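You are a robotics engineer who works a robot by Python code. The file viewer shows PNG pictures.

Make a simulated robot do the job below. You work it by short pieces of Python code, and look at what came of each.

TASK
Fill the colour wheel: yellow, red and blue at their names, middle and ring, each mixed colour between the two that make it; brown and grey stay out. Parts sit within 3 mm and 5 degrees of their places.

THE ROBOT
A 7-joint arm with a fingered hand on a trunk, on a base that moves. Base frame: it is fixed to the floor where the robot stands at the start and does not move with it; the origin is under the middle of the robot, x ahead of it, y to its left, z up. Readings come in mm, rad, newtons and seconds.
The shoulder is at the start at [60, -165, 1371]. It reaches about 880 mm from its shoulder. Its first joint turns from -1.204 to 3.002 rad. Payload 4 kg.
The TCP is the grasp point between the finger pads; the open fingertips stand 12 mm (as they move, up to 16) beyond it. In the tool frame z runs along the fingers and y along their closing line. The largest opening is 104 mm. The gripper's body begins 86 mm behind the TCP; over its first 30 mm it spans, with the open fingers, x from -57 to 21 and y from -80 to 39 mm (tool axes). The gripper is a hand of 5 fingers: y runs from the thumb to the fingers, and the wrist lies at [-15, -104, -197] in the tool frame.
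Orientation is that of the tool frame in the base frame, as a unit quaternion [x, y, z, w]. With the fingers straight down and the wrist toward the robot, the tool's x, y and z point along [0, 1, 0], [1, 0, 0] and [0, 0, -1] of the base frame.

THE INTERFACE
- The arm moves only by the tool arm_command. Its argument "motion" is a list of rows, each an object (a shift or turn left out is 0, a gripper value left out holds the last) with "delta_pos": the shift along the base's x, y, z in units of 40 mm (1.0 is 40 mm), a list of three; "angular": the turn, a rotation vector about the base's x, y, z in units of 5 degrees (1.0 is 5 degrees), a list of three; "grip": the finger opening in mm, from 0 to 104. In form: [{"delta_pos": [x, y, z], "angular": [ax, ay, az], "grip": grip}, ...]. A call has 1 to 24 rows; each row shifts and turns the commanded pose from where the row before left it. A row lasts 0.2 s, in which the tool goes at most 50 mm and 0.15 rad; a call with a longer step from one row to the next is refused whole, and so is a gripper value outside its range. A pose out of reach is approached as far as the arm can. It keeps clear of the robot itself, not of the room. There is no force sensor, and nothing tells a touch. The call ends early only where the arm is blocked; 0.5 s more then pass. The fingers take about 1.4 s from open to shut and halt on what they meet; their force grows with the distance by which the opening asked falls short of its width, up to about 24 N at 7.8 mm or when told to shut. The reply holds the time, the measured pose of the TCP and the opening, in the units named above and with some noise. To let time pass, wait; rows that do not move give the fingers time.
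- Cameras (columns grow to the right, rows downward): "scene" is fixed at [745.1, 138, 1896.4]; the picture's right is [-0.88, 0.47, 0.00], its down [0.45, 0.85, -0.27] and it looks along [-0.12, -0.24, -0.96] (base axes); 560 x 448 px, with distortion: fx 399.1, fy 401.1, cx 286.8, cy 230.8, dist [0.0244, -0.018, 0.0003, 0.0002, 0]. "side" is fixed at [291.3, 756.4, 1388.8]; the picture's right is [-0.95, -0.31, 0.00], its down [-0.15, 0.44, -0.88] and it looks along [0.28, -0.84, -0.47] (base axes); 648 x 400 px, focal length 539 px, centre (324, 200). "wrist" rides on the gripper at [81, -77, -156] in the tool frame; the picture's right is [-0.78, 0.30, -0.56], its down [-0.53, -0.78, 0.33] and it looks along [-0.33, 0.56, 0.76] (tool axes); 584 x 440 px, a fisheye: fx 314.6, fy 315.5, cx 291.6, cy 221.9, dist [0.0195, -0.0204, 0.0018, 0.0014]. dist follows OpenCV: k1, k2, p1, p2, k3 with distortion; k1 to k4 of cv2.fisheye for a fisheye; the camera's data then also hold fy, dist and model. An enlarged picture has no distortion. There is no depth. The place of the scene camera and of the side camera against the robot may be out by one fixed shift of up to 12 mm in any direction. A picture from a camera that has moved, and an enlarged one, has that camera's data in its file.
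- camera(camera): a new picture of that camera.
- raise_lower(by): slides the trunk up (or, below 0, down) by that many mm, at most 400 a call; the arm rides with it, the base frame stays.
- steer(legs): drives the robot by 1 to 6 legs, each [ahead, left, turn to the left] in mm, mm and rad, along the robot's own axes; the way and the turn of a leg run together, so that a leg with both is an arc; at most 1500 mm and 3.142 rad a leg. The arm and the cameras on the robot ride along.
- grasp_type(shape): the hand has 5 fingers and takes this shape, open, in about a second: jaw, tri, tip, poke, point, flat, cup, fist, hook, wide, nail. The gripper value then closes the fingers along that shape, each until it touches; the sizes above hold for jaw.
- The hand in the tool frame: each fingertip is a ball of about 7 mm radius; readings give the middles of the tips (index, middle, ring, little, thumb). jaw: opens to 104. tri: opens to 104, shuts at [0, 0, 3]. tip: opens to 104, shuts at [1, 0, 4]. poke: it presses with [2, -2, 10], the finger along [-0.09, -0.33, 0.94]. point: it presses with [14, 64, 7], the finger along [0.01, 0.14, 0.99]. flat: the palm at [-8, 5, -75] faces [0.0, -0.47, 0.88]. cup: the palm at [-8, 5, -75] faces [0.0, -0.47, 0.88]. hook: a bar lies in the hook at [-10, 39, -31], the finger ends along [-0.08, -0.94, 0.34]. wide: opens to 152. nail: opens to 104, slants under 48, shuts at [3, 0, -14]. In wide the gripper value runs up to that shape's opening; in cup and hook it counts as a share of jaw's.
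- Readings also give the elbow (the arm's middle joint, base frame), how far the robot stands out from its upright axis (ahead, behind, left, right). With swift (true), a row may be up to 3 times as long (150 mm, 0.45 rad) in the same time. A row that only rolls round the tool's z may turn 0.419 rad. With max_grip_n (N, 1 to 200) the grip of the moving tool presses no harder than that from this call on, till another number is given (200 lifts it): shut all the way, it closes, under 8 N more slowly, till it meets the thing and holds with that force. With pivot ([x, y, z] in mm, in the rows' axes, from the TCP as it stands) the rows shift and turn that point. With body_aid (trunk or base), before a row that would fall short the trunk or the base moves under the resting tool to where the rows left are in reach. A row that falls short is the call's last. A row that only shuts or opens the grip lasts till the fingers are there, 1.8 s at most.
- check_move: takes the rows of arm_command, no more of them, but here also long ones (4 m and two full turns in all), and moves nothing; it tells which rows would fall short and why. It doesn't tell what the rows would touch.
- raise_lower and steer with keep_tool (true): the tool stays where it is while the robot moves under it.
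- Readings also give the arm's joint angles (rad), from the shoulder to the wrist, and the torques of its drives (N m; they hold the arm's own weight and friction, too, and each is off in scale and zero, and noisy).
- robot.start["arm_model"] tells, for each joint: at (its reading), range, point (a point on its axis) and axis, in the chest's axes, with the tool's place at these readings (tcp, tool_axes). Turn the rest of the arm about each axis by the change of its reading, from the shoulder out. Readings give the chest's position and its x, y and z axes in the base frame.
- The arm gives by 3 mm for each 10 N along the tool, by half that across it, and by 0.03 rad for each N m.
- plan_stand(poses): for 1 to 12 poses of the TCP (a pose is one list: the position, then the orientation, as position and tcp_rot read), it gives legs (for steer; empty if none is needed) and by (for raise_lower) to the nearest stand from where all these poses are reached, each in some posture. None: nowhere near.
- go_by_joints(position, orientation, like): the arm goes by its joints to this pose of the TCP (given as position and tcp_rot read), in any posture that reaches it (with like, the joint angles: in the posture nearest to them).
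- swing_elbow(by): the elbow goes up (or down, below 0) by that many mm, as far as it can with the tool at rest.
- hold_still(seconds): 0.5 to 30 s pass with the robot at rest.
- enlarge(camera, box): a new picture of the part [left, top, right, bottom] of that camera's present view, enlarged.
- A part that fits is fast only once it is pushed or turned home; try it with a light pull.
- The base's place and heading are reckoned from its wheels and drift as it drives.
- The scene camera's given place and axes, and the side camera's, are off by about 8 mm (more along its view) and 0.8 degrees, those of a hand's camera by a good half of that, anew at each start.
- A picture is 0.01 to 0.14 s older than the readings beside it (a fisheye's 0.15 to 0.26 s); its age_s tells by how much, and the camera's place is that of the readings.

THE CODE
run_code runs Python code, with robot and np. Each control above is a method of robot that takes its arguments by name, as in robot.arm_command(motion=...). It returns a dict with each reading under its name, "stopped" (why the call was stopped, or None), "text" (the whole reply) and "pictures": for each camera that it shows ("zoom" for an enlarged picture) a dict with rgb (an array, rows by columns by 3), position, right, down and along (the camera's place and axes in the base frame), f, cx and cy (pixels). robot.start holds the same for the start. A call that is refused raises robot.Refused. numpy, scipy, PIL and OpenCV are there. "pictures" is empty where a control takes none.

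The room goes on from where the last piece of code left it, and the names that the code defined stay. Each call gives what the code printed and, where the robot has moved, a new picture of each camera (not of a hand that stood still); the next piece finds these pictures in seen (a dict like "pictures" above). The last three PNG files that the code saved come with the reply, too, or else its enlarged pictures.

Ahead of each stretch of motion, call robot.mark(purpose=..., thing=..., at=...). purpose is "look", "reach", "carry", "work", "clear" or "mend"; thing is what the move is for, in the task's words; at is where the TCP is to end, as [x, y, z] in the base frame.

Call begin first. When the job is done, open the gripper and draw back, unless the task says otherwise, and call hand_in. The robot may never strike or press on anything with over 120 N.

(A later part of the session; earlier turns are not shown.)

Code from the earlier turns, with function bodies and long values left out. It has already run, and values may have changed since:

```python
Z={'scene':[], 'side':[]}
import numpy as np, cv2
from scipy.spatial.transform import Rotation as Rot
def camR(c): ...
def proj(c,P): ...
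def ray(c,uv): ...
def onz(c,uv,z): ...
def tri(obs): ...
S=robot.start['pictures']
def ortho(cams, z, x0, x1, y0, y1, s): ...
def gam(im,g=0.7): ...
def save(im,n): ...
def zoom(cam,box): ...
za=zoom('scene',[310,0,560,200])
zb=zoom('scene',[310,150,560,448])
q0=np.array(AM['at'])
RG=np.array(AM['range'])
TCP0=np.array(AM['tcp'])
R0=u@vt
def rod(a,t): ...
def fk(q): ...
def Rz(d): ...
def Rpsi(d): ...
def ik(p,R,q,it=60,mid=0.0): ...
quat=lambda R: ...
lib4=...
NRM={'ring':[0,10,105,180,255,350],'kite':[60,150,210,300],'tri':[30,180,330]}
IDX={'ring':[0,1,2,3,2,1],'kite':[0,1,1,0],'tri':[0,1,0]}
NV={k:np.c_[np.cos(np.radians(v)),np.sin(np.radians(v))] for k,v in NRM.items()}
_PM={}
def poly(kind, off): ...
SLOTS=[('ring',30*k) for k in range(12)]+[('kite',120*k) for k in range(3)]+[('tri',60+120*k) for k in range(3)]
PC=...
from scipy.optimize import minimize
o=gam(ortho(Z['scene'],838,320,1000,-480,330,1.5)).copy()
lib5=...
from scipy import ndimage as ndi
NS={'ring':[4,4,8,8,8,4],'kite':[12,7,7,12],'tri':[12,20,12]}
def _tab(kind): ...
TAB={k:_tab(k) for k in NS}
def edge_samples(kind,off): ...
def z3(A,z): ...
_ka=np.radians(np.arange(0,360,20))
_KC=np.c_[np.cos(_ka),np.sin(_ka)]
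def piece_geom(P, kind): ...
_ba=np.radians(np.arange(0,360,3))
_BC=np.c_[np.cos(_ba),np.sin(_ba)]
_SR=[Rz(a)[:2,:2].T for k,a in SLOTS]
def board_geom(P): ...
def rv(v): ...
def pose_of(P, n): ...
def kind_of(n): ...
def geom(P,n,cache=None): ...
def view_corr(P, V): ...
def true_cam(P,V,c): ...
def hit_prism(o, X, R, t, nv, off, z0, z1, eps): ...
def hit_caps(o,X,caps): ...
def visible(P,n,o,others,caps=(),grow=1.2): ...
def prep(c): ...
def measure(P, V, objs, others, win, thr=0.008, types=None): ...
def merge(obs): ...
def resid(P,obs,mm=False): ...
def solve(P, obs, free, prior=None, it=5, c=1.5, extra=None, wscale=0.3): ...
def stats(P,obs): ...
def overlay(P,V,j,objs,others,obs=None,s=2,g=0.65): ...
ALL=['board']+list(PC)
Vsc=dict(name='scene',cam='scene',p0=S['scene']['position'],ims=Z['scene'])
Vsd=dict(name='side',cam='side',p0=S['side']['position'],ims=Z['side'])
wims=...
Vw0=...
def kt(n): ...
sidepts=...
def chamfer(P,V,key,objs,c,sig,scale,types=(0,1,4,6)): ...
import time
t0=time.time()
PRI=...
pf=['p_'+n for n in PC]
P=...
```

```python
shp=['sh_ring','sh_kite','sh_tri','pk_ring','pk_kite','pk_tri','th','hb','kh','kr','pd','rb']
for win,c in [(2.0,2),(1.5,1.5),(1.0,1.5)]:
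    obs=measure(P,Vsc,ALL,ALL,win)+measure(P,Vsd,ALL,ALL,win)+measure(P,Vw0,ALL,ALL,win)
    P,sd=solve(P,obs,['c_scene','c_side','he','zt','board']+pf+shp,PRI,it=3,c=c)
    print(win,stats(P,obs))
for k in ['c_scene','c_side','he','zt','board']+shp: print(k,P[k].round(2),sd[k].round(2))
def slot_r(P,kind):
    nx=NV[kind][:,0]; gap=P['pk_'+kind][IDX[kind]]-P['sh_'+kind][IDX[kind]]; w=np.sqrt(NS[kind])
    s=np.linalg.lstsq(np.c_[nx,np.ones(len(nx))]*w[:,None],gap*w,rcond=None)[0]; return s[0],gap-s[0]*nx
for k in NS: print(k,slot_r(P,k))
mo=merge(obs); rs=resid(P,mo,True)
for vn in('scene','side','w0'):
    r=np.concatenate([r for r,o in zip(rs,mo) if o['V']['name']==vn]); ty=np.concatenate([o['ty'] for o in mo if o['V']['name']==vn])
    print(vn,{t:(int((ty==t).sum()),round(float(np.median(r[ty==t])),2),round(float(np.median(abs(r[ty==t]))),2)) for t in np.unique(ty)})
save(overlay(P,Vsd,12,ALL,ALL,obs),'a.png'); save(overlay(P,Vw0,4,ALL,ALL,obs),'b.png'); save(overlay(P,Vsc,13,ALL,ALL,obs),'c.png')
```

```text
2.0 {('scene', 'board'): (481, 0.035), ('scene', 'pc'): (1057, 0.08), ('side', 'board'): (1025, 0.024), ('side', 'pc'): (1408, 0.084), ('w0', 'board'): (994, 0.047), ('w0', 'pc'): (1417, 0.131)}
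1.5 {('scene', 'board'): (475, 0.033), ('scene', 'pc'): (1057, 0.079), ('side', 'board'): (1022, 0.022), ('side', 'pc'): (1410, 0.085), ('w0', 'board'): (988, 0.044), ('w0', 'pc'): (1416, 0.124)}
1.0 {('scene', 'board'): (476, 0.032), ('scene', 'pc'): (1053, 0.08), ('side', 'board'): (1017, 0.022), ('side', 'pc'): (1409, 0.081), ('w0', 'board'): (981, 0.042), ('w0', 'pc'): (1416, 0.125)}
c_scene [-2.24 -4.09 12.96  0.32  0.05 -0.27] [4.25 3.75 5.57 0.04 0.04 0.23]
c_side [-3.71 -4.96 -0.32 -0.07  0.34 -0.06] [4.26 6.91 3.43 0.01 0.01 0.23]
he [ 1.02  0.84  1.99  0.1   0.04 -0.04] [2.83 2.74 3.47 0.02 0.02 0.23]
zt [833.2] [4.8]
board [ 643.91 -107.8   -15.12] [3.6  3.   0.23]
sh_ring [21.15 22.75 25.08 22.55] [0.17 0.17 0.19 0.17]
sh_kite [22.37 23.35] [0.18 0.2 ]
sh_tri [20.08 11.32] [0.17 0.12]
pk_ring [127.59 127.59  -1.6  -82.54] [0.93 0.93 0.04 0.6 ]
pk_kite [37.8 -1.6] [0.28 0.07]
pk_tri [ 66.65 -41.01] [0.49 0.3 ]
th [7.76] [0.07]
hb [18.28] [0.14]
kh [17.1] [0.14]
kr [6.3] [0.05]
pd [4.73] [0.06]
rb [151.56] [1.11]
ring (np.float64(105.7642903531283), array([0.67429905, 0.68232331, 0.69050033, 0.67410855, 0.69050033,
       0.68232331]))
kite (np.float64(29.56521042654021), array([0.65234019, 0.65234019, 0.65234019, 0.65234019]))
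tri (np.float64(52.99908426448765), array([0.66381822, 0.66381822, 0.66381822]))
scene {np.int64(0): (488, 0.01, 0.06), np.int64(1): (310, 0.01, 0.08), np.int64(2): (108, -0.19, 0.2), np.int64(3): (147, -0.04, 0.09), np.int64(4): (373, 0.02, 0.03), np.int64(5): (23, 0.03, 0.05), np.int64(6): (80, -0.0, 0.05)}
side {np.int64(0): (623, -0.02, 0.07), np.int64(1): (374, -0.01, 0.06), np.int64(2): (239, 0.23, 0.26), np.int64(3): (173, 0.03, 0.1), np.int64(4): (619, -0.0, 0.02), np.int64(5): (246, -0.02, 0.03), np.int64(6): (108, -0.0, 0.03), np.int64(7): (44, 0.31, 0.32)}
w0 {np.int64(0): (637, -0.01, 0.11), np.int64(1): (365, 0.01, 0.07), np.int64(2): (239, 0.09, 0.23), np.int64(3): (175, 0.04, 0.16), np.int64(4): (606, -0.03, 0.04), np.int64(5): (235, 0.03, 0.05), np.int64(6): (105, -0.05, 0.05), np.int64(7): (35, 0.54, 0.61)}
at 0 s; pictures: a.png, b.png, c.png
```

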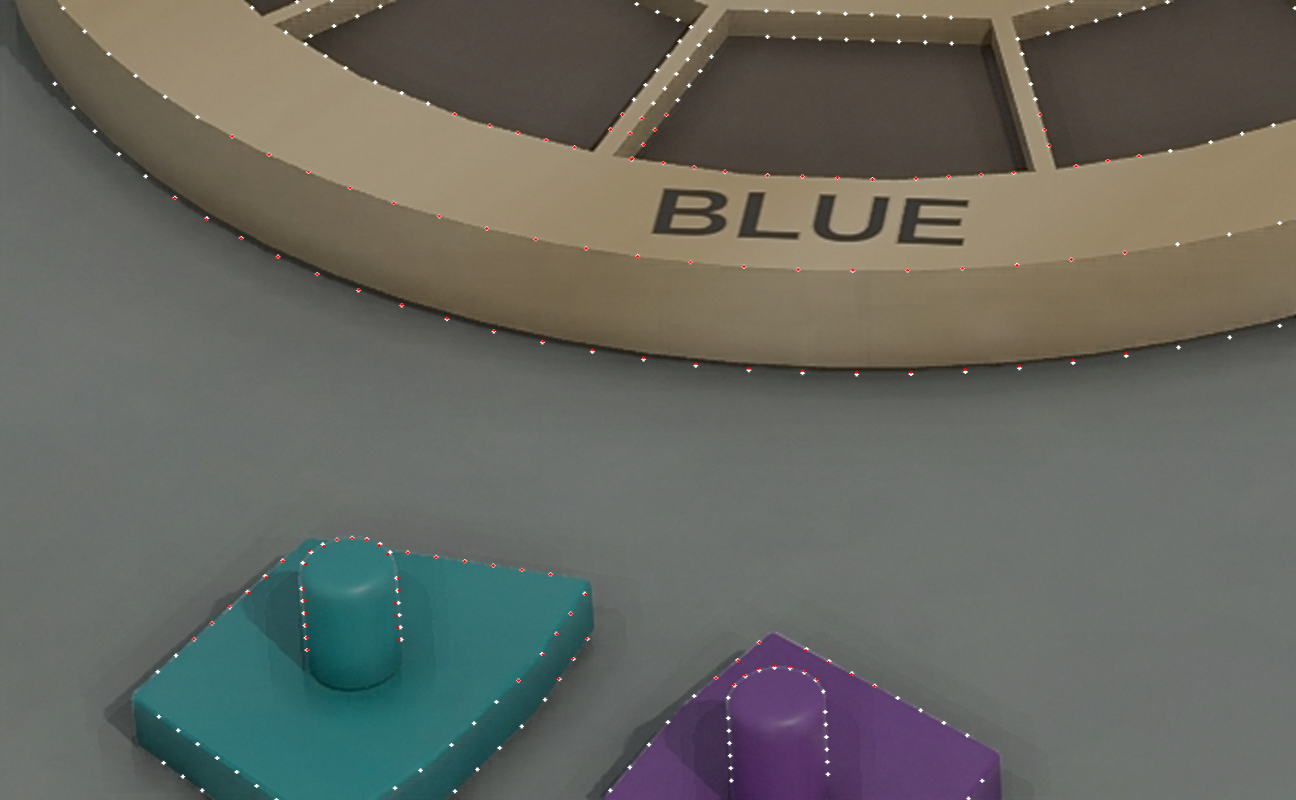

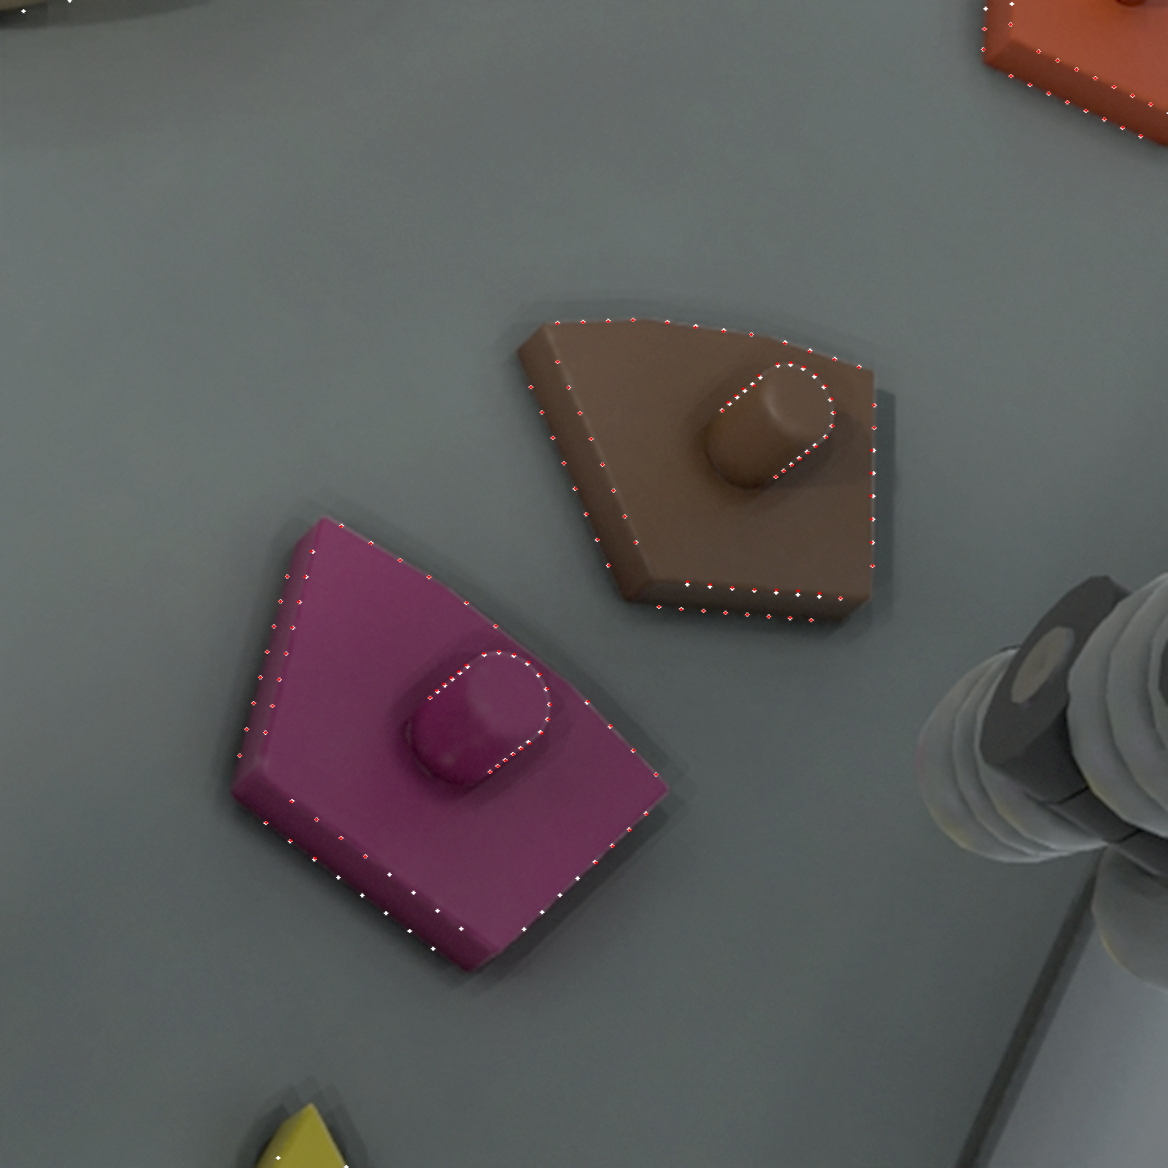

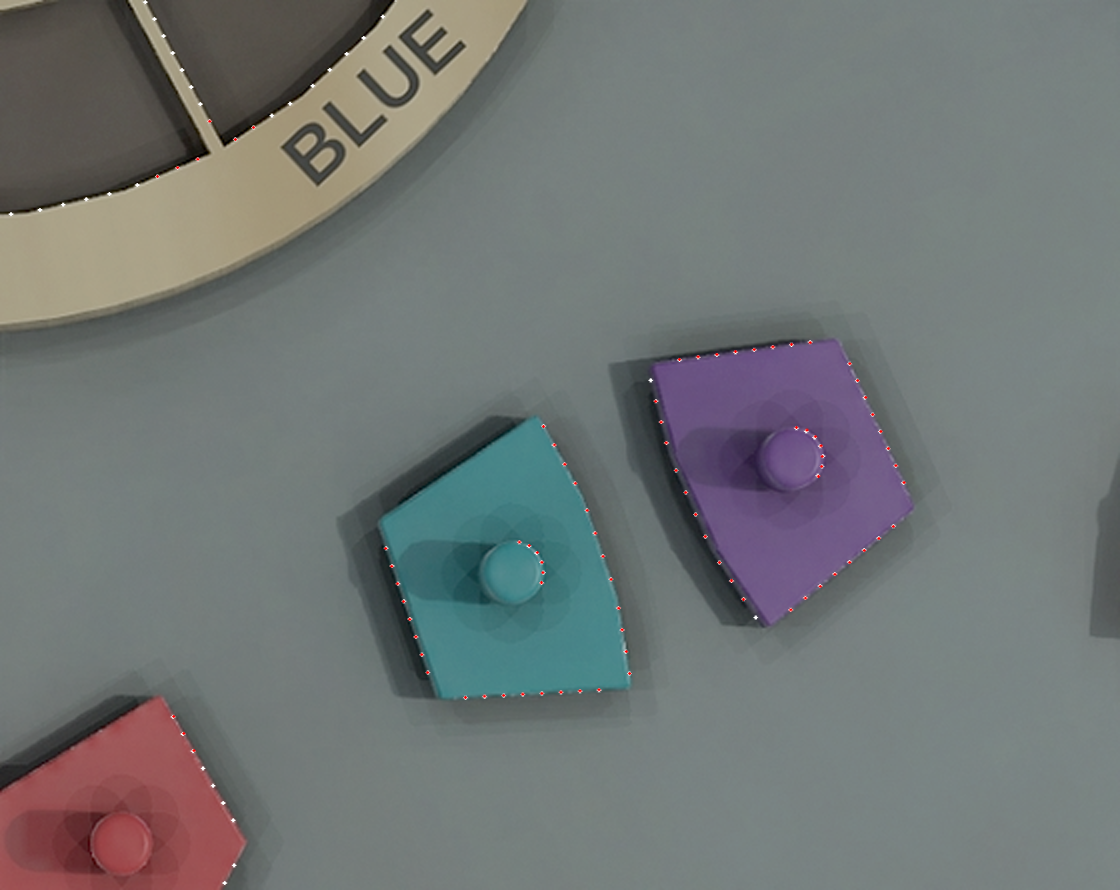

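```python
lib6=r'''
RT0=np.array([[0,0.799,-0.602],[1,0,0],[0,-0.602,-0.799]]); _u,_,_v=np.linalg.svd(RT0); RT0=_u@_v
WT=np.array([-15,-104,-197.]); SH=np.array([59.8,-161.2,0.4])
def aik(p,R,phi):
    # p (n,3), R (n,3,3) in the chest frame; phi (m,) swivel, 0 = elbow down, >0 = elbow out to the right
    W=p+R@WT; w=W-SH; d=np.linalg.norm(w,axis=1); w=w/d[:,None]
    le,lf=np.hypot(20,340),np.hypot(20,320); c=(d*d-le*le-lf*lf)/(2*le*lf)
    q4=np.arccos(np.clip(c,-1,1))+np.arctan2(20,340)+np.arctan2(20,320)
    R4=Rot.from_rotvec(np.outer(-q4,[0,1,0])).as_matrix(); v=np.array([20,0,-340.])+R4@np.array([-20,0,-320.]); v/=np.linalg.norm(v,axis=1,keepdims=True)
    y0=np.cross([0,0,1.],w); y0/=np.linalg.norm(y0,axis=1,keepdims=True); y1=np.cross(w,y0)
    Y=np.cos(phi)[None,:,None]*y0[:,None]-np.sin(phi)[None,:,None]*y1[:,None]
    Wm=np.broadcast_to(w[:,None],Y.shape); B=np.stack([Wm,Y,np.cross(Wm,Y)],-1)
    ey=np.broadcast_to([0,1.,0],v.shape); A=np.stack([v,ey,np.cross(v,ey)],-1)
    R3=B@np.swapaxes(A,-1,-2)[:,None]
    q2=np.arcsin(np.clip(R3[...,1,2],-1,1)); q1=-np.arctan2(R3[...,0,2],R3[...,2,2]); q3=-np.arctan2(R3[...,1,0],R3[...,1,1])
    M=np.swapaxes(R3@R4[:,None],-1,-2)@(R@RT0.T)[:,None]
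    q6=-np.arccos(np.clip(M[...,2,2],-1,1)); q5=-np.arctan2(M[...,1,2],M[...,0,2]); q7=-np.arctan2(M[...,2,1],-M[...,2,0])
    q=np.stack([q1,q2,q3,np.broadcast_to(q4[:,None],q1.shape),q5,q6,q7],-1)
    El=SH+R3@np.array([20,0,-340.])
    return q,El,W,d
'''
open('lib6.py','w').write(lib6); exec(lib6)
phi=np.radians(np.arange(-60,121,10.))
q,El,W,d=aik(TCP0[None],R0[None],phi)
i=np.abs(q[0]-q0).sum(1).argmin(); print(np.degrees(phi[i]),q[0,i].round(2),q0.round(2),El[0,i])
# walls from the table's edges
def tc(V,c): return true_cam(P,V,c)
zt=P['zt'][0]
zz=zoom('scene',[125,150,218,224]); C1=onz(tc(Vsc,zz),(107,141),zt); C1b=onz(tc(Vsc,zz),(212,440),zt)
C2=onz(tc(Vsc,za),(35,235),zt); C3,C4=onz(tc(Vsc,zb),[(355,288),(50,427)],zt)
print(C1,C1b,C2,C3,C4)
nF=np.cross(C4-C1,[0,0,1]); nF/=np.linalg.norm(nF); nR=np.cross(C1-C2,[0,0,1]); nR/=np.linalg.norm(nR); print(nF,nR,(C1b-C1)@nF)
def wall(X): return np.minimum((C1-X)@nF,(C1-X)@nR)
for n in PC:
    X=np.r_[P['p_'+n][:2],zt]; sl=PC[n][4]
    print(n,P['p_'+n].round(1),'walls',round((C1-X)@nF),round((C1-X)@nR),'turn',None if sl is None else round((P['board'][2]+sl-P['p_'+n][2]+180)%360-180))
```

```text
40.0 [-0.5   0.4   0.58  2.43  0.69 -1.42 -0.04] [-0.47  0.35  0.59  2.43  0.68 -1.45 -0.09] [ -72.97563005 -302.62310324 -279.54666981]
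[ 888.85183953 -469.82768674  833.20251184] [ 903.93905496 -308.44265544  833.20251184] [ 314.01330391 -413.215679    833.20251184] [390.47894271 327.96750193 833.20251184] [950.5802167  275.68070985 833.20251184]
[ 0.99658957 -0.08251799  0.        ] [-0.09800917 -0.99518551  0.        ] 1.718592618170191
yellow [873.1 103.  -74.3] walls 63 568 turn 59
yellow-green [ 392.3 -249.5  112.3] walls 513 171 turn -97
green [ 866.2 -216.8  157.2] walls 43 250 turn -112
blue-green [631.8 130.1 170. ] walls 306 572 turn -95
blue [ 395.9 -177.5   73.2] walls 515 243 turn 32
blue-violet [873.6 -83.  -13. ] walls 47 384 turn 148
violet [566.7 137.5  -5.5] walls 371 573 turn 170
red-violet [ 493.6 -331.8   -3.8] walls 405 99 turn -161
red [872.4 201.3 189.3] walls 72 666 turn 36
red-orange [ 716.8 -381.8   95.7] walls 179 71 turn 159
orange [483.7 196.9 -45.7] walls 459 624 turn -29
yellow-orange [ 799.2 -348.   180.2] walls 99 112 turn 135
yellow kite [ 395.9 -355.    25.3] walls 501 66 turn -40
blue kite [423.4  63.8  98.8] walls 508 485 turn 6
red kite [732.6 140.1 -27.4] walls 206 592 turn -108
green tri [395.7 -68.6 -10.5] walls 525 351 turn 55
violet tri [ 865.5 -355.4  168.6] walls 33 112 turn -4
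orange tri [ 629.9  259.  -100.1] walls 318 700 turn 25
brown [ 568.2 -352.5   34.4] walls 329 85 turn None
grey [779.8 234.9  81.1] walls 167 691 turn None
at 0 s; pictures: 085_zoom.png
```

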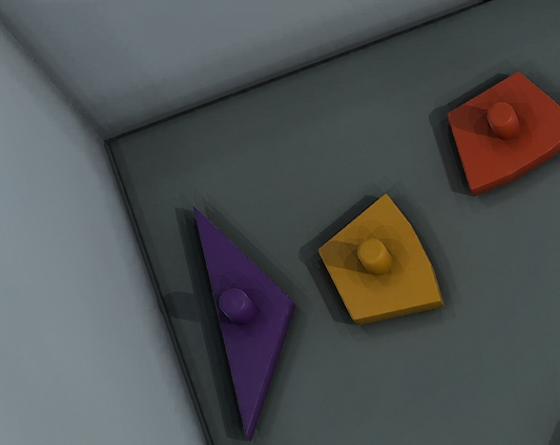

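```python
HS=np.array([(-15,-104,-197,55),(-15,-71,-153,42),(-15,-47,-121,38),(86,-85,-167,28),(-42,-10,-90,18),(4,-10,-90,18),
 (10,27,-70,13),(-45,25,-70,13),(8,38,-30,10),(-10,40,-30,10),(-28,45,-35,10),(-47,40,-42,10),(6,20,3,8),(-10,20,3,8),(0,-20,3,8),(0,-35,-50,16)],float)
def hand_clear(p,R,HS=None):
    HS=globals()['HS'] if HS is None else HS
    X=p+HS[:,:3]@R.T; return (wall(X)-HS[:,3]).min()
RK={k:slot_r(P,k)[0] for k in NS}
def slot_xy(n):
    k=PC[n][0]; a=np.radians(P['board'][2]+PC[n][4]); return P['board'][:2]+RK[k]*np.array([np.cos(a),np.sin(a)])
TODO=[n for n in PC if PC[n][4] is not None]
cand={}
for n in TODO:
    pp=np.r_[P['p_'+n][:2],zt+22]; pl=np.r_[slot_xy(n),zt+40]; dl=(P['board'][2]+PC[n][4]-P['p_'+n][2]+180)%360-180; L=[]
    nw=nF if (C1-pp)@nF<(C1-pp)@nR else nR
    for psi in range(-150,181,10):
        for tilt in (0,5,10,15,20,25):
            R=rv(np.cross(nw,[0,0,1])*np.radians(tilt))@Rpsi(psi)
            if hand_clear(pp,R)>8: break
        else: continue
        for D in {dl,dl-360*np.sign(dl)}:
            if -150<=psi+D<=200: L.append((psi,D,tilt,pp,R,pl,Rz(D)@R))
    cand[n]=L
flat=[(n,c) for n in TODO for c in cand[n]]
PP=np.array([c[3] for n,c in flat]+[c[5] for n,c in flat]); RR=np.array([c[4] for n,c in flat]+[c[6] for n,c in flat]); nf=len(flat)
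PSI=np.array([c[0] for n,c in flat]+[c[0]+c[1] for n,c in flat]); TL=np.array([c[2] for n,c in flat]); NI=np.array([TODO.index(n) for n,c in flat])
phi=np.radians(np.arange(0,91,15.))
def margins(bx,by,h,zc,PP,RR,phi):
    Rb=Rz(h); o=np.array([bx,by,zc]); p=(PP-o)@Rb; R=Rb.T@RR
    q,El,W,d=aik(p,R,phi)
    jm=np.minimum(q-RG[:,0],RG[:,1]-q).min(-1)/0.25
    Ew=El@Rb.T+o
    m=np.minimum(jm,((655-d)/35)[:,None]); m=np.minimum(m,(wall(Ew)-65)/50); m=np.minimum(m,(Ew[...,2]-65-880)/50)
    cam=p+R@np.array([86,-85,-167.])
    body=lambda X: np.hypot(X[...,0]/1.0,X[...,1])
    m=np.minimum(m,((np.minimum(body(W)-55,body(cam)-28)-110)/40)[:,None]); m=np.minimum(m,(body(El)-60-110)/40); m=np.minimum(m,(body((El+W[:,None])/2)-45-110)/40)
    return m,q
def score(bx,by,h,zc,det=False):
    m,q=margins(bx,by,h,zc,PP,RR,phi)
    pen=np.abs(np.degrees(phi)-35)/120
    mm=np.minimum(m,1.5)-pen; b=mm.max(1); s=np.minimum(b[:nf],b[nf:])-TL/25
    out=[s[NI==i].max() for i in range(len(TODO))]
    if det:
        for i,n in enumerate(TODO):
            j=np.where(NI==i)[0]; j=j[s[j].argmax()]; print(n,'psi',flat[j][1][0],'turn',round(flat[j][1][1]),'tilt',TL[j],'score',s[j].round(2),'phi',np.degrees(phi[mm[j].argmax()]).round(),np.degrees(phi[mm[nf+j].argmax()]).round(),m[j].max().round(2),m[nf+j].max().round(2))
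    return min(out)+0.5*np.mean(out)
res=[]
for bx in (100,150,200,240):
  for by in (-50,0,50,100,150,200,250):
    for h in (-15,0,15,30,45):
      for zc in (1250,1310,1371,1410): res.append((score(bx,by,h,zc),bx,by,h,zc))
res.sort(reverse=True); print(np.array(res[:15]).round(2)); score(*res[0][1:],True)
```

```text
[[9.700e-01 2.400e+02 5.000e+01 4.500e+01 1.371e+03]
 [9.500e-01 2.400e+02 5.000e+01 3.000e+01 1.410e+03]
 [9.100e-01 2.400e+02 5.000e+01 4.500e+01 1.410e+03]
 [9.000e-01 2.000e+02 0.000e+00 4.500e+01 1.410e+03]
 [8.600e-01 2.400e+02 1.000e+02 3.000e+01 1.410e+03]
 [8.500e-01 2.400e+02 1.000e+02 1.500e+01 1.410e+03]
 [8.200e-01 2.000e+02 5.000e+01 4.500e+01 1.410e+03]
 [7.600e-01 2.400e+02 5.000e+01 3.000e+01 1.371e+03]
 [7.500e-01 2.400e+02 1.000e+02 4.500e+01 1.410e+03]
 [7.400e-01 2.000e+02 0.000e+00 4.500e+01 1.371e+03]
 [7.400e-01 2.400e+02 1.500e+02 3.000e+01 1.410e+03]
 [7.200e-01 2.400e+02 5.000e+01 1.500e+01 1.410e+03]
 [7.100e-01 2.400e+02 5.000e+01 1.500e+01 1.371e+03]
 [7.100e-01 2.000e+02 5.000e+01 3.000e+01 1.410e+03]
 [6.700e-01 2.000e+02 0.000e+00 3.000e+01 1.371e+03]]
yellow psi -10 turn 59 tilt 0 score 1.46 phi 30.0 30.0 3.56 2.55
yellow-green psi 110 turn -97 tilt 0 score 0.58 phi 75.0 45.0 0.91 2.26
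green psi 110 turn -112 tilt 25 score 0.46 phi 30.0 30.0 1.5 2.02
blue-green psi 60 turn -95 tilt 0 score 1.46 phi 30.0 30.0 1.88 1.56
blue psi 130 turn 32 tilt 0 score 0.5 phi 75.0 75.0 0.83 2.08
blue-violet psi -60 turn 148 tilt 5 score 1.09 phi 30.0 60.0 2.37 1.5
violet psi -10 turn 170 tilt 0 score 0.97 phi 30.0 75.0 1.32 1.3
red-violet psi -120 turn 199 tilt 0 score 1.03 phi 60.0 60.0 1.24 1.3
red psi 70 turn 36 tilt 5 score 0.91 phi 30.0 60.0 2.82 1.32
red-orange psi -90 turn 159 tilt 0 score 1.42 phi 30.0 45.0 2.36 1.65
orange psi 110 turn -29 tilt 0 score 1.4 phi 30.0 45.0 1.44 1.81
yellow-orange psi -80 turn 135 tilt 0 score 1.46 phi 30.0 30.0 2.61 2.47
yellow kite psi -150 turn 320 tilt 0 score 0.6 phi 75.0 90.0 0.94 1.65
blue kite psi 140 turn 6 tilt 0 score 1.17 phi 30.0 75.0 1.33 1.6
red kite psi 40 turn -108 tilt 0 score 1.32 phi 30.0 45.0 2.57 1.4
green tri psi -120 turn 55 tilt 0 score 0.56 phi 60.0 30.0 0.77 1.13
violet tri psi -70 turn -4 tilt 20 score 0.46 phi 30.0 30.0 2.89 1.3
orange tri psi 30 turn 25 tilt 0 score 1.42 phi 30.0 45.0 2.41 1.6
at 0 s; pictures: none, as the robot has not moved
```

```python
FAR=['yellow','red','blue-violet','green','violet tri','yellow-orange','red-orange']; NEAR=[n for n in TODO if n not in FAR]
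def score2(bx,by,h,zc,names,det=False):
    sel=np.where(np.isin(NI,[TODO.index(n) for n in names]))[0]; s2=np.r_[sel,nf+sel]; k=len(sel)
    m,q=margins(bx,by,h,zc,PP[s2],RR[s2],phi)
    mm=np.minimum(m,1.5)-np.abs(np.degrees(phi)-35)/100; b=mm.max(1)-np.abs(PSI[s2]-20)/400; s=np.minimum(b[:k],b[k:])-TL[sel]/40
    out=[s[NI[sel]==TODO.index(n)].max() for n in names]
    if det:
        for n in names:
            j=np.where(NI[sel]==TODO.index(n))[0]; j=j[s[j].argmax()]; f=flat[sel[j]][1]
            print('  ',n,'psi',f[0],'turn',round(f[1]),'tilt',f[2],'score',s[j].round(2),'phi',np.degrees(phi[m[j]>0.4]).round(),np.degrees(phi[m[k+j]>0.4]).round())
    return min(out)+np.mean(out)
for names,bxs in((NEAR,(-50,0,50,100,150)),(FAR,(150,200,240))):
    res=[]
    for bx in bxs:
      for by in (0,50,100,150,200,250):
        for h in (-15,0,15,30):
          for zc in (1250,1310,1371,1410): res.append((score2(bx,by,h,zc,names),bx,by,h,zc))
    res.sort(reverse=True); np.set_printoptions(suppress=True,linewidth=160); print(np.array(res[:14]).round(2)); score2(*res[0][1:],names,True)
```

```text
[[   2.45  150.    200.    -15.   1410.  ]
 [   2.45  100.    150.     15.   1410.  ]
 [   2.45  100.    200.      0.   1410.  ]
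 [   2.44  100.    100.     15.   1410.  ]
 [   2.44  150.    150.      0.   1410.  ]
 [   2.44   50.    150.     15.   1410.  ]
 [   2.44   50.    150.     30.   1410.  ]
 [   2.44  150.    150.    -15.   1410.  ]
 [   2.43  150.    250.    -15.   1371.  ]
 [   2.43  150.    250.      0.   1410.  ]
 [   2.43  150.    200.      0.   1410.  ]
 [   2.42  150.    100.      0.   1410.  ]
 [   2.42  150.    200.      0.   1371.  ]
 [   2.42  100.    150.      0.   1371.  ]]
   yellow-green psi 60 turn -97 tilt 0 score 1.3 phi [ 0. 15. 30. 45. 60. 75. 90.] [ 0. 15. 30. 45. 60. 75. 90.]
   blue-green psi 70 turn -95 tilt 0 score 1.32 phi [ 0. 15. 30. 45. 60. 75. 90.] [ 0. 15. 30. 45. 60. 75. 90.]
   blue psi 10 turn 32 tilt 0 score 1.4 phi [30. 45. 60. 75. 90.] [ 0. 15. 30. 45. 60. 75. 90.]
   violet psi 120 turn -190 tilt 0 score 1.2 phi [ 0. 15. 30. 45. 60. 75. 90.] [15. 30. 45. 60. 75. 90.]
   red-violet psi -100 turn 199 tilt 0 score 1.15 phi [ 0. 15. 30. 45. 60. 75. 90.] [15. 30. 45. 60. 75. 90.]
   orange psi 30 turn -29 tilt 0 score 1.4 phi [15. 30. 45. 60. 75. 90.] [ 0. 15. 30. 45. 60. 75. 90.]
   yellow kite psi -10 turn -40 tilt 5 score 1.15 phi [ 0. 15. 30. 45. 60. 75. 90.] [ 0. 15. 30. 45. 60. 75. 90.]
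   blue kite psi 40 turn 6 tilt 0 score 1.38 phi [15. 30. 45. 60. 75. 90.] [ 0. 15. 30. 45. 60. 75. 90.]
   red kite psi 30 turn -108 tilt 0 score 1.21 phi [ 0. 15. 30. 45. 60. 75. 90.] [ 0. 15. 30. 45. 60. 75. 90.]
   green tri psi -10 turn 55 tilt 0 score 1.38 phi [15. 30. 45. 60. 75. 90.] [ 0. 15. 30. 45. 60. 75. 90.]
   orange tri psi 10 turn 25 tilt 0 score 1.41 phi [15. 30. 45. 60. 75. 90.] [ 0. 15. 30. 45. 60. 75. 90.]
[[   1.29  240.     50.     30.   1410.  ]
 [   1.29  240.     50.     30.   1371.  ]
 [   1.28  240.    100.     30.   1371.  ]
 [   1.26  240.     50.     15.   1371.  ]
 [   1.25  200.      0.     30.   1371.  ]
 [   1.14  200.     50.     30.   1310.  ]
 [   1.09  200.     50.     30.   1371.  ]
 [   1.04  240.    100.     15.   1310.  ]
 [   1.03  200.    100.     30.   1310.  ]
 [   1.03  240.      0.     30.   1410.  ]
 [   1.01  240.    150.     15.   1310.  ]
 [   1.    240.    100.     15.   1371.  ]
 [   0.92  200.      0.     15.   1371.  ]
 [   0.91  240.     50.     15.   1310.  ]]
   yellow psi -10 turn 59 tilt 0 score 1.38 phi [ 0. 15. 30. 45. 60. 75. 90.] [ 0. 15. 30. 45. 60. 75.]
   red psi -10 turn 36 tilt 0 score 1.24 phi [ 0. 15. 30. 45. 60. 75. 90.] [60. 75. 90.]
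   blue-violet psi -60 turn 148 tilt 5 score 1.11 phi [ 0. 15. 30. 45. 60. 75. 90.] [30. 45. 60. 75.]
   green psi 90 turn -112 tilt 25 score 0.29 phi [ 0. 15. 30. 45. 60. 75. 90.] [15. 30. 45. 60. 75. 90.]
   violet tri psi -60 turn -4 tilt 25 score 0.55 phi [ 0. 15. 30. 45. 60. 75. 90.] [15. 30. 45. 60.]
   yellow-orange psi -50 turn 135 tilt 0 score 1.27 phi [ 0. 15. 30. 45. 60. 75. 90.] [ 0. 15. 30. 45. 60. 75. 90.]
   red-orange psi -80 turn 159 tilt 0 score 1.2 phi [ 0. 15. 30. 45. 60. 75.] [15. 30. 45. 60. 75.]
at 0 s; pictures: none, as the robot has not moved
```

```python
def show(r): print({k:r[k] for k in r if k not in('text','pictures','joint torques','chest axes','shape','trunk travel left (down, up)')})
robot.mark(purpose='reach',thing='blue ring piece',at=[396,-177,856])
r=robot.steer(legs=[[110,150,0]]); show(r)
r=robot.grasp_type(shape='tri'); show(r); LAST=r
```

```text
{'stopped': None, 'time': 2.0, 'position': [427.5, -173.6, 1029.2], 'tcp_rot': [0.708, 0.706, 0.0, -0.001], 'gripper_width': 103.6, 'fingertips': [[6.3, 58.0, 3.7], [-11.5, 58.4, 3.7], [-27.6, 58.7, 0.1], [-43.5, 56.5, -19.5], [0.4, -58.1, 1.8]], 'joint angles': [-0.466, 0.349, 0.592, 2.428, 0.682, -1.454, -0.086], 'elbow': [40.4, -146.2, 1082.9], 'robot x, y, heading': [104.9, 143.6, -0.002], 'stands out': [396.0, 240.0, 240.0, 381.0], 'chest position': [108.4, 143.5, 1371.3]}
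{'stopped': None, 'time': 2.9, 'position': [427.2, -174.0, 1029.0], 'tcp_rot': [0.708, 0.706, 0.0, -0.001], 'gripper_width': 102.3, 'fingertips': [[8.6, 59.1, 2.9], [-9.3, 59.2, 3.9], [-24.1, -7.1, -52.9], [-37.5, -8.8, -56.7], [0.3, -59.9, 1.5]], 'joint angles': [-0.466, 0.349, 0.593, 2.428, 0.682, -1.454, -0.086], 'elbow': [40.4, -146.2, 1082.9], 'robot x, y, heading': [105.2, 143.9, -0.002], 'stands out': [396.0, 240.0, 240.0, 382.0], 'chest position': [108.2, 143.2, 1371.3]}
at 3 s; pictures: scene, wrist, side
```

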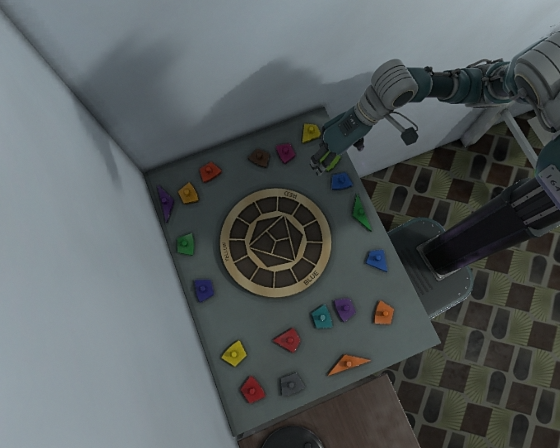

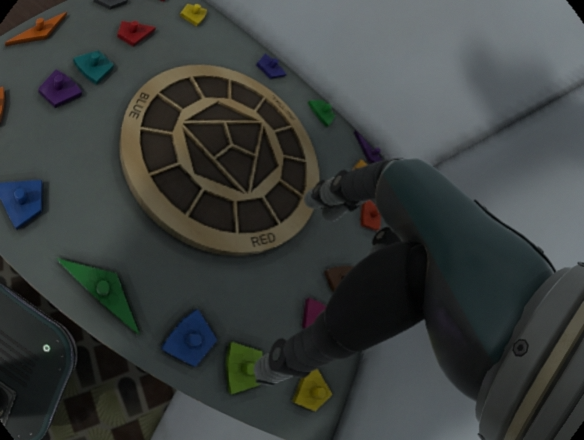

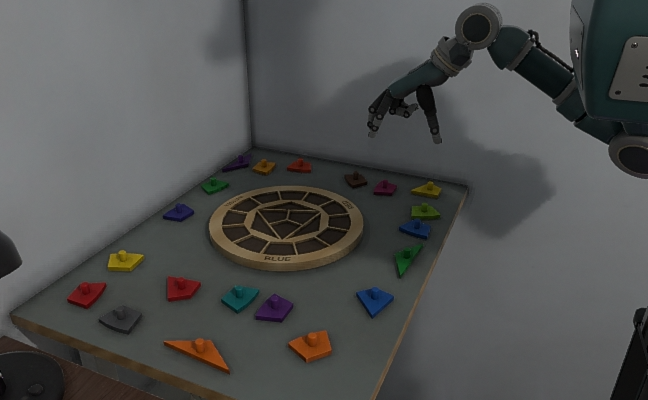

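```python
print([c['position'].tolist() for c in wims])
r=robot.enlarge(camera='wrist',box=[270,150,370,250]); print(r.keys(), r['text']); zw1=r['pictures']['zoom']; print({a:b for a,b in zw1.items() if a!='rgb'})
for i in range(3):
    r=robot.camera(camera='wrist'); print(r.keys(), r['pictures']['wrist']['position'], r['pictures']['wrist']['along'])
zw2=zoom('wrist',[225,320,325,420])
zs=zoom('side',[350,85,458,151]); zc1=zoom('scene',[295,115,388,189])
Rt=Rot.from_quat(LAST['tcp_rot']).as_matrix(); pt=np.array(LAST['position']); tips=pt+np.array(LAST['fingertips'])@Rt.T
Vw1=dict(name='w1',cam='wrist',p0=zw1['position'],Rt=Rt,pt=pt)
def draw_tips(V,c,tips,s=1,g=0.5):
    t=true_cam(P,V,c); im=cv2.resize(gam(c['rgb'],g),None,fx=s,fy=s,interpolation=cv2.INTER_CUBIC)
    for X in tips[[0,1,4]]:
        uv=proj(t,X)*s; rr=7*s*t['f']/((X-t['position'])@t['along']); cv2.circle(im,(int(uv[0]*16),int(uv[1]*16)),int(rr*16),(255,255,0),1,cv2.LINE_AA,4)
    return im
save(np.hstack([draw_tips(Vw1,zw1,tips),draw_tips(Vw1,zw2,tips)]),'a.png'); save(draw_tips(Vsd,zs,tips,2),'b.png'); save(draw_tips(Vsc,zc1,tips,2),'c.png')
```

```text
[[242.4, -239.4, 1185.0], [242.4, -239.4, 1185.0], [242.4, -239.4, 1185.0], [242.4, -239.4, 1185.0], [242.4, -239.4, 1185.0], [242.4, -239.4, 1185.0], [242.4, -239.4, 1185.0], [242.4, -239.4, 1185.0], [242.4, -239.4, 1185.0]]
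dict_keys(['stopped', 'text', '5.65 times; it has an f, cx and cy of its own', 'pictures']) 5.65 times; it has an f, cx and cy of its own
{'position': array([ 350.3,  -91.8, 1185.7]), 'right': array([ 0.2953, -0.7783,  0.5542]), 'down': array([-0.7786, -0.5322, -0.3326]), 'along': array([ 0.5538, -0.3332, -0.7631]), 'f': 1778.5, 'cx': 123.8, 'cy': 420.9, 'age_s': 0.165}
dict_keys(['stopped', 'text', 'taken', 'pictures']) [ 350.3  -91.8 1185.7] [ 0.5538 -0.3332 -0.7631]
dict_keys(['stopped', 'text', 'taken', 'pictures']) [ 350.3  -91.8 1185.7] [ 0.5538 -0.3332 -0.7631]
dict_keys(['stopped', 'text', 'taken', 'pictures']) [ 350.3  -91.8 1185.7] [ 0.5538 -0.3332 -0.7631]
at 3 s; pictures: a.png, b.png, c.png
```

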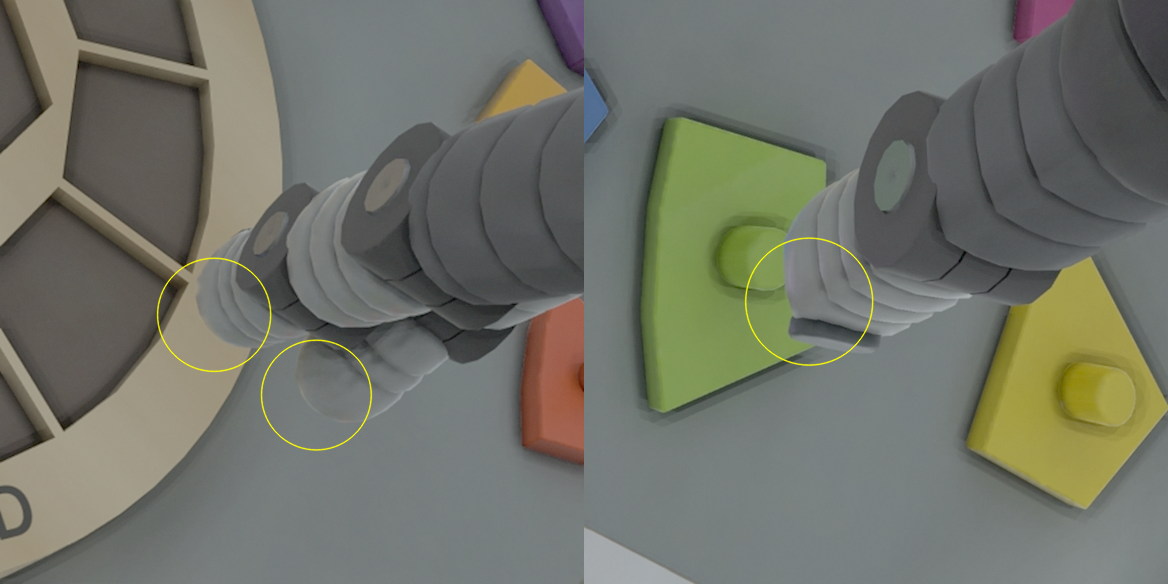

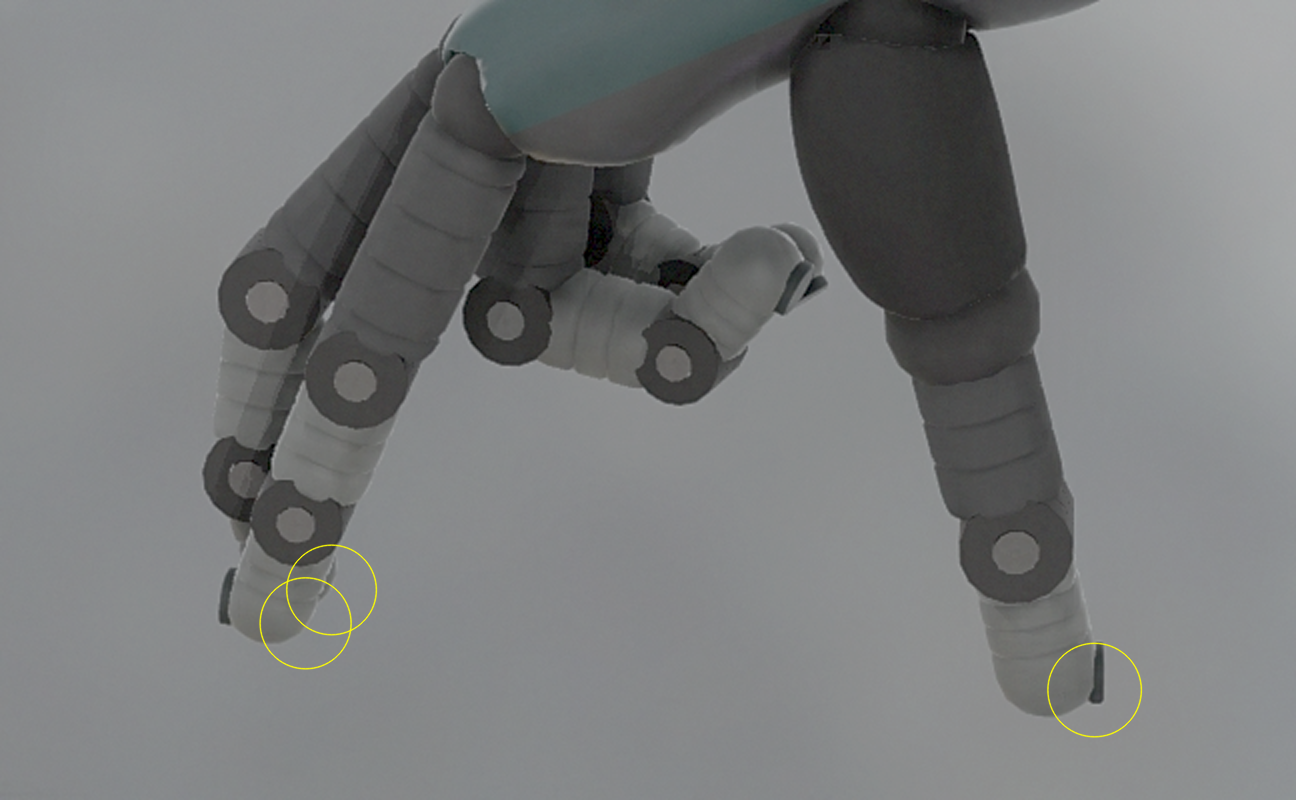

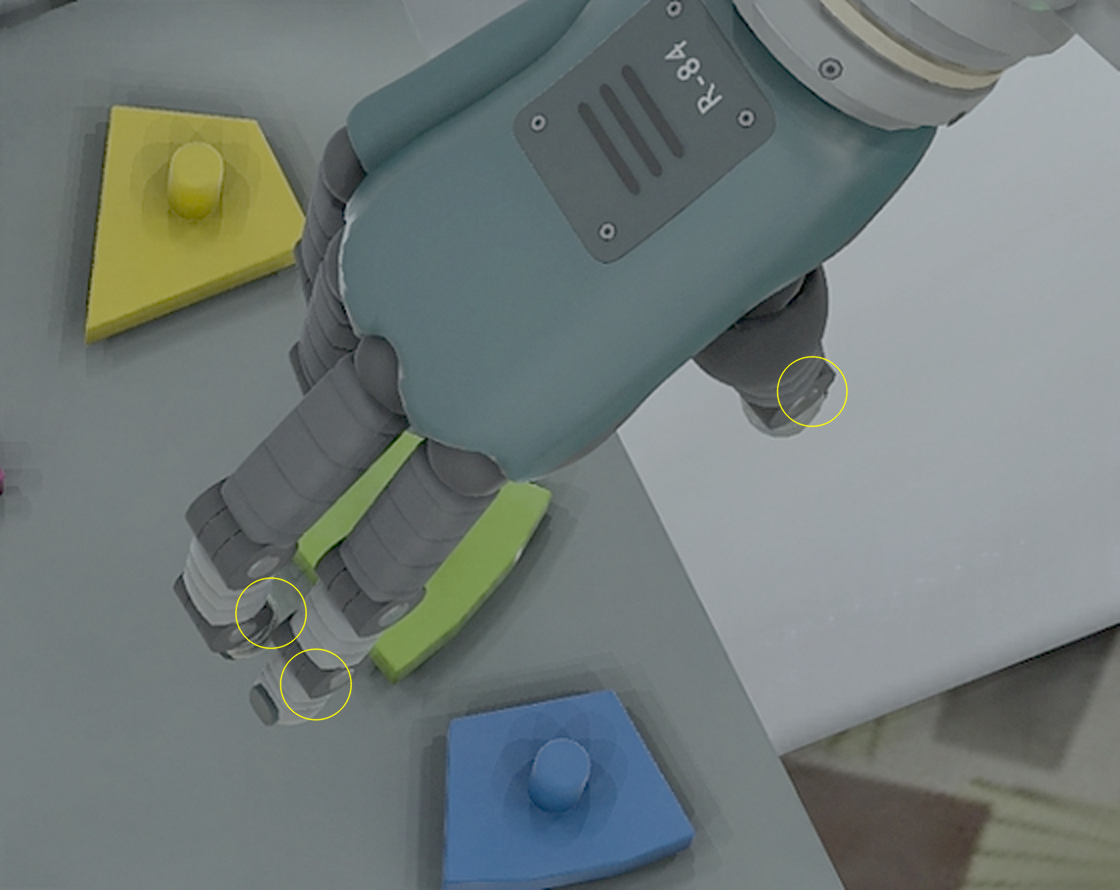

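```python
lib7=r'''
def tool_of(r): return Rot.from_quat(r['tcp_rot']).as_matrix(),np.array(r['position'],float)
def hand_caps(P,V,r,grow=3):
    # spheres that stand for the hand, in the measured world; V is the wrist view of that pose
    R,t=tool_world(P,V); f=np.array(r['fingertips']); L=[]
    def seg(a,b,r0,r1,n):
        for s in np.linspace(0,1,n): L.append((np.asarray(a)*(1-s)+np.asarray(b)*s,r0*(1-s)+r1*s))
    for i,x in((0,10),(1,-10)):
        pip=np.array([x*0.95,0.42*f[i][1]+(24 if i==0 else 38),-33 if i==0 else -36]); seg(f[i],pip,7,9,7); seg(pip,[x,27,-72],9,12,6)
    seg(f[4],[0,0.35*f[4][1]-20,-45],8,11,7); seg([0,0.35*f[4][1]-20,-45],[0,-35,-90],15,19,5)
    seg([-26,25,-40],[-26,0,-40],11,11,3); seg([-44,20,-48],[-42,0,-48],11,11,3); seg([-26,25,-40],[-26,25,-72],10,12,3); seg([-44,20,-48],[-44,22,-72],10,12,3)
    for x in(-42,-18,5): seg([x,20,-78],[x*0.7-5,-45,-120],15,24,5)
    seg([-15,-47,-121],[-15,-104,-197],36,52,4)
    return [(t+R@c,rr+grow) for c,rr in L]
def tool_world(P,V):
    R=V['Rt']; p=V['pt']
    if 'c_'+V['name'] in P:
        c=P['c_'+V['name']]; R=rv(np.radians(c[3:]))@R; p=p+c[:3]
    if V.get('stand') in P:
        c=P[V['stand']]; Rc=rv(np.radians(c[3:])); o=np.array([650,-100,850.]); R=Rc@R; p=o+Rc@(p-o)+c[:3]
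    return R,p
def box_for(cam,V,X,half,base):
    # enlargement box around world point X, half size in mm
    c=true_cam(P,V,base); uv=proj(c,X); h,w=base['rgb'].shape[:2]; s=half*base['f']/np.linalg.norm(X-c['position'])
    if not(5<uv[0]<w-5 and 5<uv[1]<h-5): return None
    if cam=='wrist': sx=sy=max(s,30)
    else: sy=max(s,h/12); sx=sy*w/h
    x0=np.clip(uv[0]-sx,0,max(w-2*sx,0)); y0=np.clip(uv[1]-sy,0,max(h-2*sy,0))
    return [x0,y0,min(x0+2*sx,w),min(y0+2*sy,h)]
def wrist_view(name,r,stand,targets):
    base=robot.camera(camera='wrist')['pictures']['wrist']; Rt,pt=tool_of(r)
    V=dict(name=name,cam='wrist',p0=base['position'],Rt=Rt,pt=pt,stand=stand,base=base,ims=[base],r=r)
    for X,half in targets:
        b=box_for('wrist',V,np.asarray(X,float),half,base)
        if b is not None:
            try: V['ims'].append(zoom('wrist',b))
            except robot.Refused as e: print('zoom',e)
    P['c_'+name]=np.zeros(6); V['caps']=hand_caps(P,V,r)
    return V
def cen(n): 
    R,t=pose_of(P,n); return t+np.array([0,0,P['hb'][0] if n=='board' else 8])
'''
open('lib7.py','w').write(lib7); exec(lib7)
P['stA']=np.zeros(6)
bc=cen('board')
Vw1=wrist_view('w1',LAST,'stA',[(bc+[dx,dy,0],100) for dx in(-70,70) for dy in(-70,70)]+[(cen(n),70) for n in('blue','green tri','blue kite','violet','red kite','yellow','blue-violet','green','orange tri')])
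P['stA']=chamfer(P,Vw1,'stA',['board','blue','green tri','blue kite','violet','blue-green','red kite','blue-violet','green','yellow'],Vw1['base'],(3,1.5,0.7),np.array([8,8,3,.3,.3,.6])); print(P['stA'])
PRI['stA']=(np.zeros(6),[10,10,0.7,.1,.1,.5]); CV=[.4,.4,.4,.08,.08,.08]; PRI['c_w1']=(np.zeros(6),CV); PRI['c_w0']=(np.zeros(6),CV); P['c_w0']=np.zeros(6)
OB0=[o for o in obs]
for win in(3,1.5,1):
    Vw1['caps']=hand_caps(P,Vw1,LAST); ob1=measure(P,Vw1,ALL,ALL,win)
    P,sd=solve(P,ob1,['stA','c_w1'],PRI,it=4,c=2); print(stats(P,ob1),P['stA'].round(2),P['c_w1'].round(2))
P,sd=solve(P,OB0+ob1,['c_scene','c_side','he','zt','board','stA','c_w0','c_w1']+pf+shp,PRI,it=4); print(stats(P,OB0+ob1))
for k in ['c_scene','c_side','he','zt','board','stA','c_w0','c_w1','rb']: print(k,P[k].round(2),sd[k].round(2))
R,t=tool_world(P,Vw1)
for nm,a,zc_,b,i in(('index',(273/2,598/2),zw1,(254,290),0),('thumb',(1043/2,667/2),zw2,(266,270),4)):
    X,e=tri([(tc(Vsd,zs),a),(tc(Vw1,zc_),b)]); print(nm,((X-t)@R).round(1),LAST['fingertips'][i],np.round(e,2))
X,e=tri([(tc(Vsd,zs),(1043/2,667/2)),(tc(Vsc,zc1),(780/2,400/2))]); print(((X-t)@R).round(1),e)
```

```text
[ 1.4464412   2.56398529  0.52480533 -0.0735538  -0.01196762  0.21528212]
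{('w1', 'board'): (965, 0.044), ('w1', 'pc'): (1013, 0.115)} [ 1.79  2.73 -0.25 -0.02 -0.03  0.26] [ 0.    0.   -0.08 -0.02 -0.01  0.01]
{('w1', 'board'): (965, 0.04), ('w1', 'pc'): (1013, 0.111)} [ 1.8   2.73 -0.26 -0.02 -0.03  0.26] [ 0.    0.   -0.08 -0.02 -0.01  0.01]
{('w1', 'board'): (965, 0.041), ('w1', 'pc'): (1015, 0.109)} [ 1.8   2.73 -0.26 -0.02 -0.03  0.26] [ 0.    0.   -0.08 -0.02 -0.01  0.01]
{('scene', 'board'): (476, 0.032), ('scene', 'pc'): (1053, 0.086), ('side', 'board'): (1017, 0.026), ('side', 'pc'): (1409, 0.08), ('w0', 'board'): (981, 0.042), ('w0', 'pc'): (1416, 0.123), ('w1', 'board'): (965, 0.04), ('w1', 'pc'): (1015, 0.094)}
c_scene [-2.27 -4.1  12.75  0.32  0.05 -0.27] [4.24 3.74 5.54 0.04 0.04 0.23]
c_side [-3.62 -5.29 -0.32 -0.07  0.34 -0.07] [4.29 6.86 3.44 0.01 0.01 0.23]
he [ 1.05  0.83  1.96  0.09  0.03 -0.04] [2.82 2.74 3.47 0.07 0.07 0.23]
zt [833.47] [4.79]
board [ 643.8  -107.82  -15.12] [3.59 3.02 0.23]
stA [ 1.77  2.68 -0.22 -0.02 -0.02  0.25] [1.17 1.38 0.48 0.07 0.07 0.11]
c_w0 [ 0.01  0.01  0.05  0.01  0.01 -0.01] [0.4  0.4  0.36 0.07 0.07 0.08]
c_w1 [ 0.    0.   -0.07 -0.01 -0.    0.01] [0.4  0.4  0.36 0.07 0.07 0.08]
rb [151.5] [1.1]
index [ 6.6 62.5 -1.2] [8.6, 59.1, 2.9] [0.19 0.19]
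thumb [ -1.9 -54.8  -1.3] [0.3, -59.9, 1.5] [0.88 0.88]
[ -1.5 -54.1  -1.6] [0.07425657892805107, 0.07425657892800196]
at 3 s; pictures: 107_zoom.png, 108_zoom.png, 109_zoom.png
```

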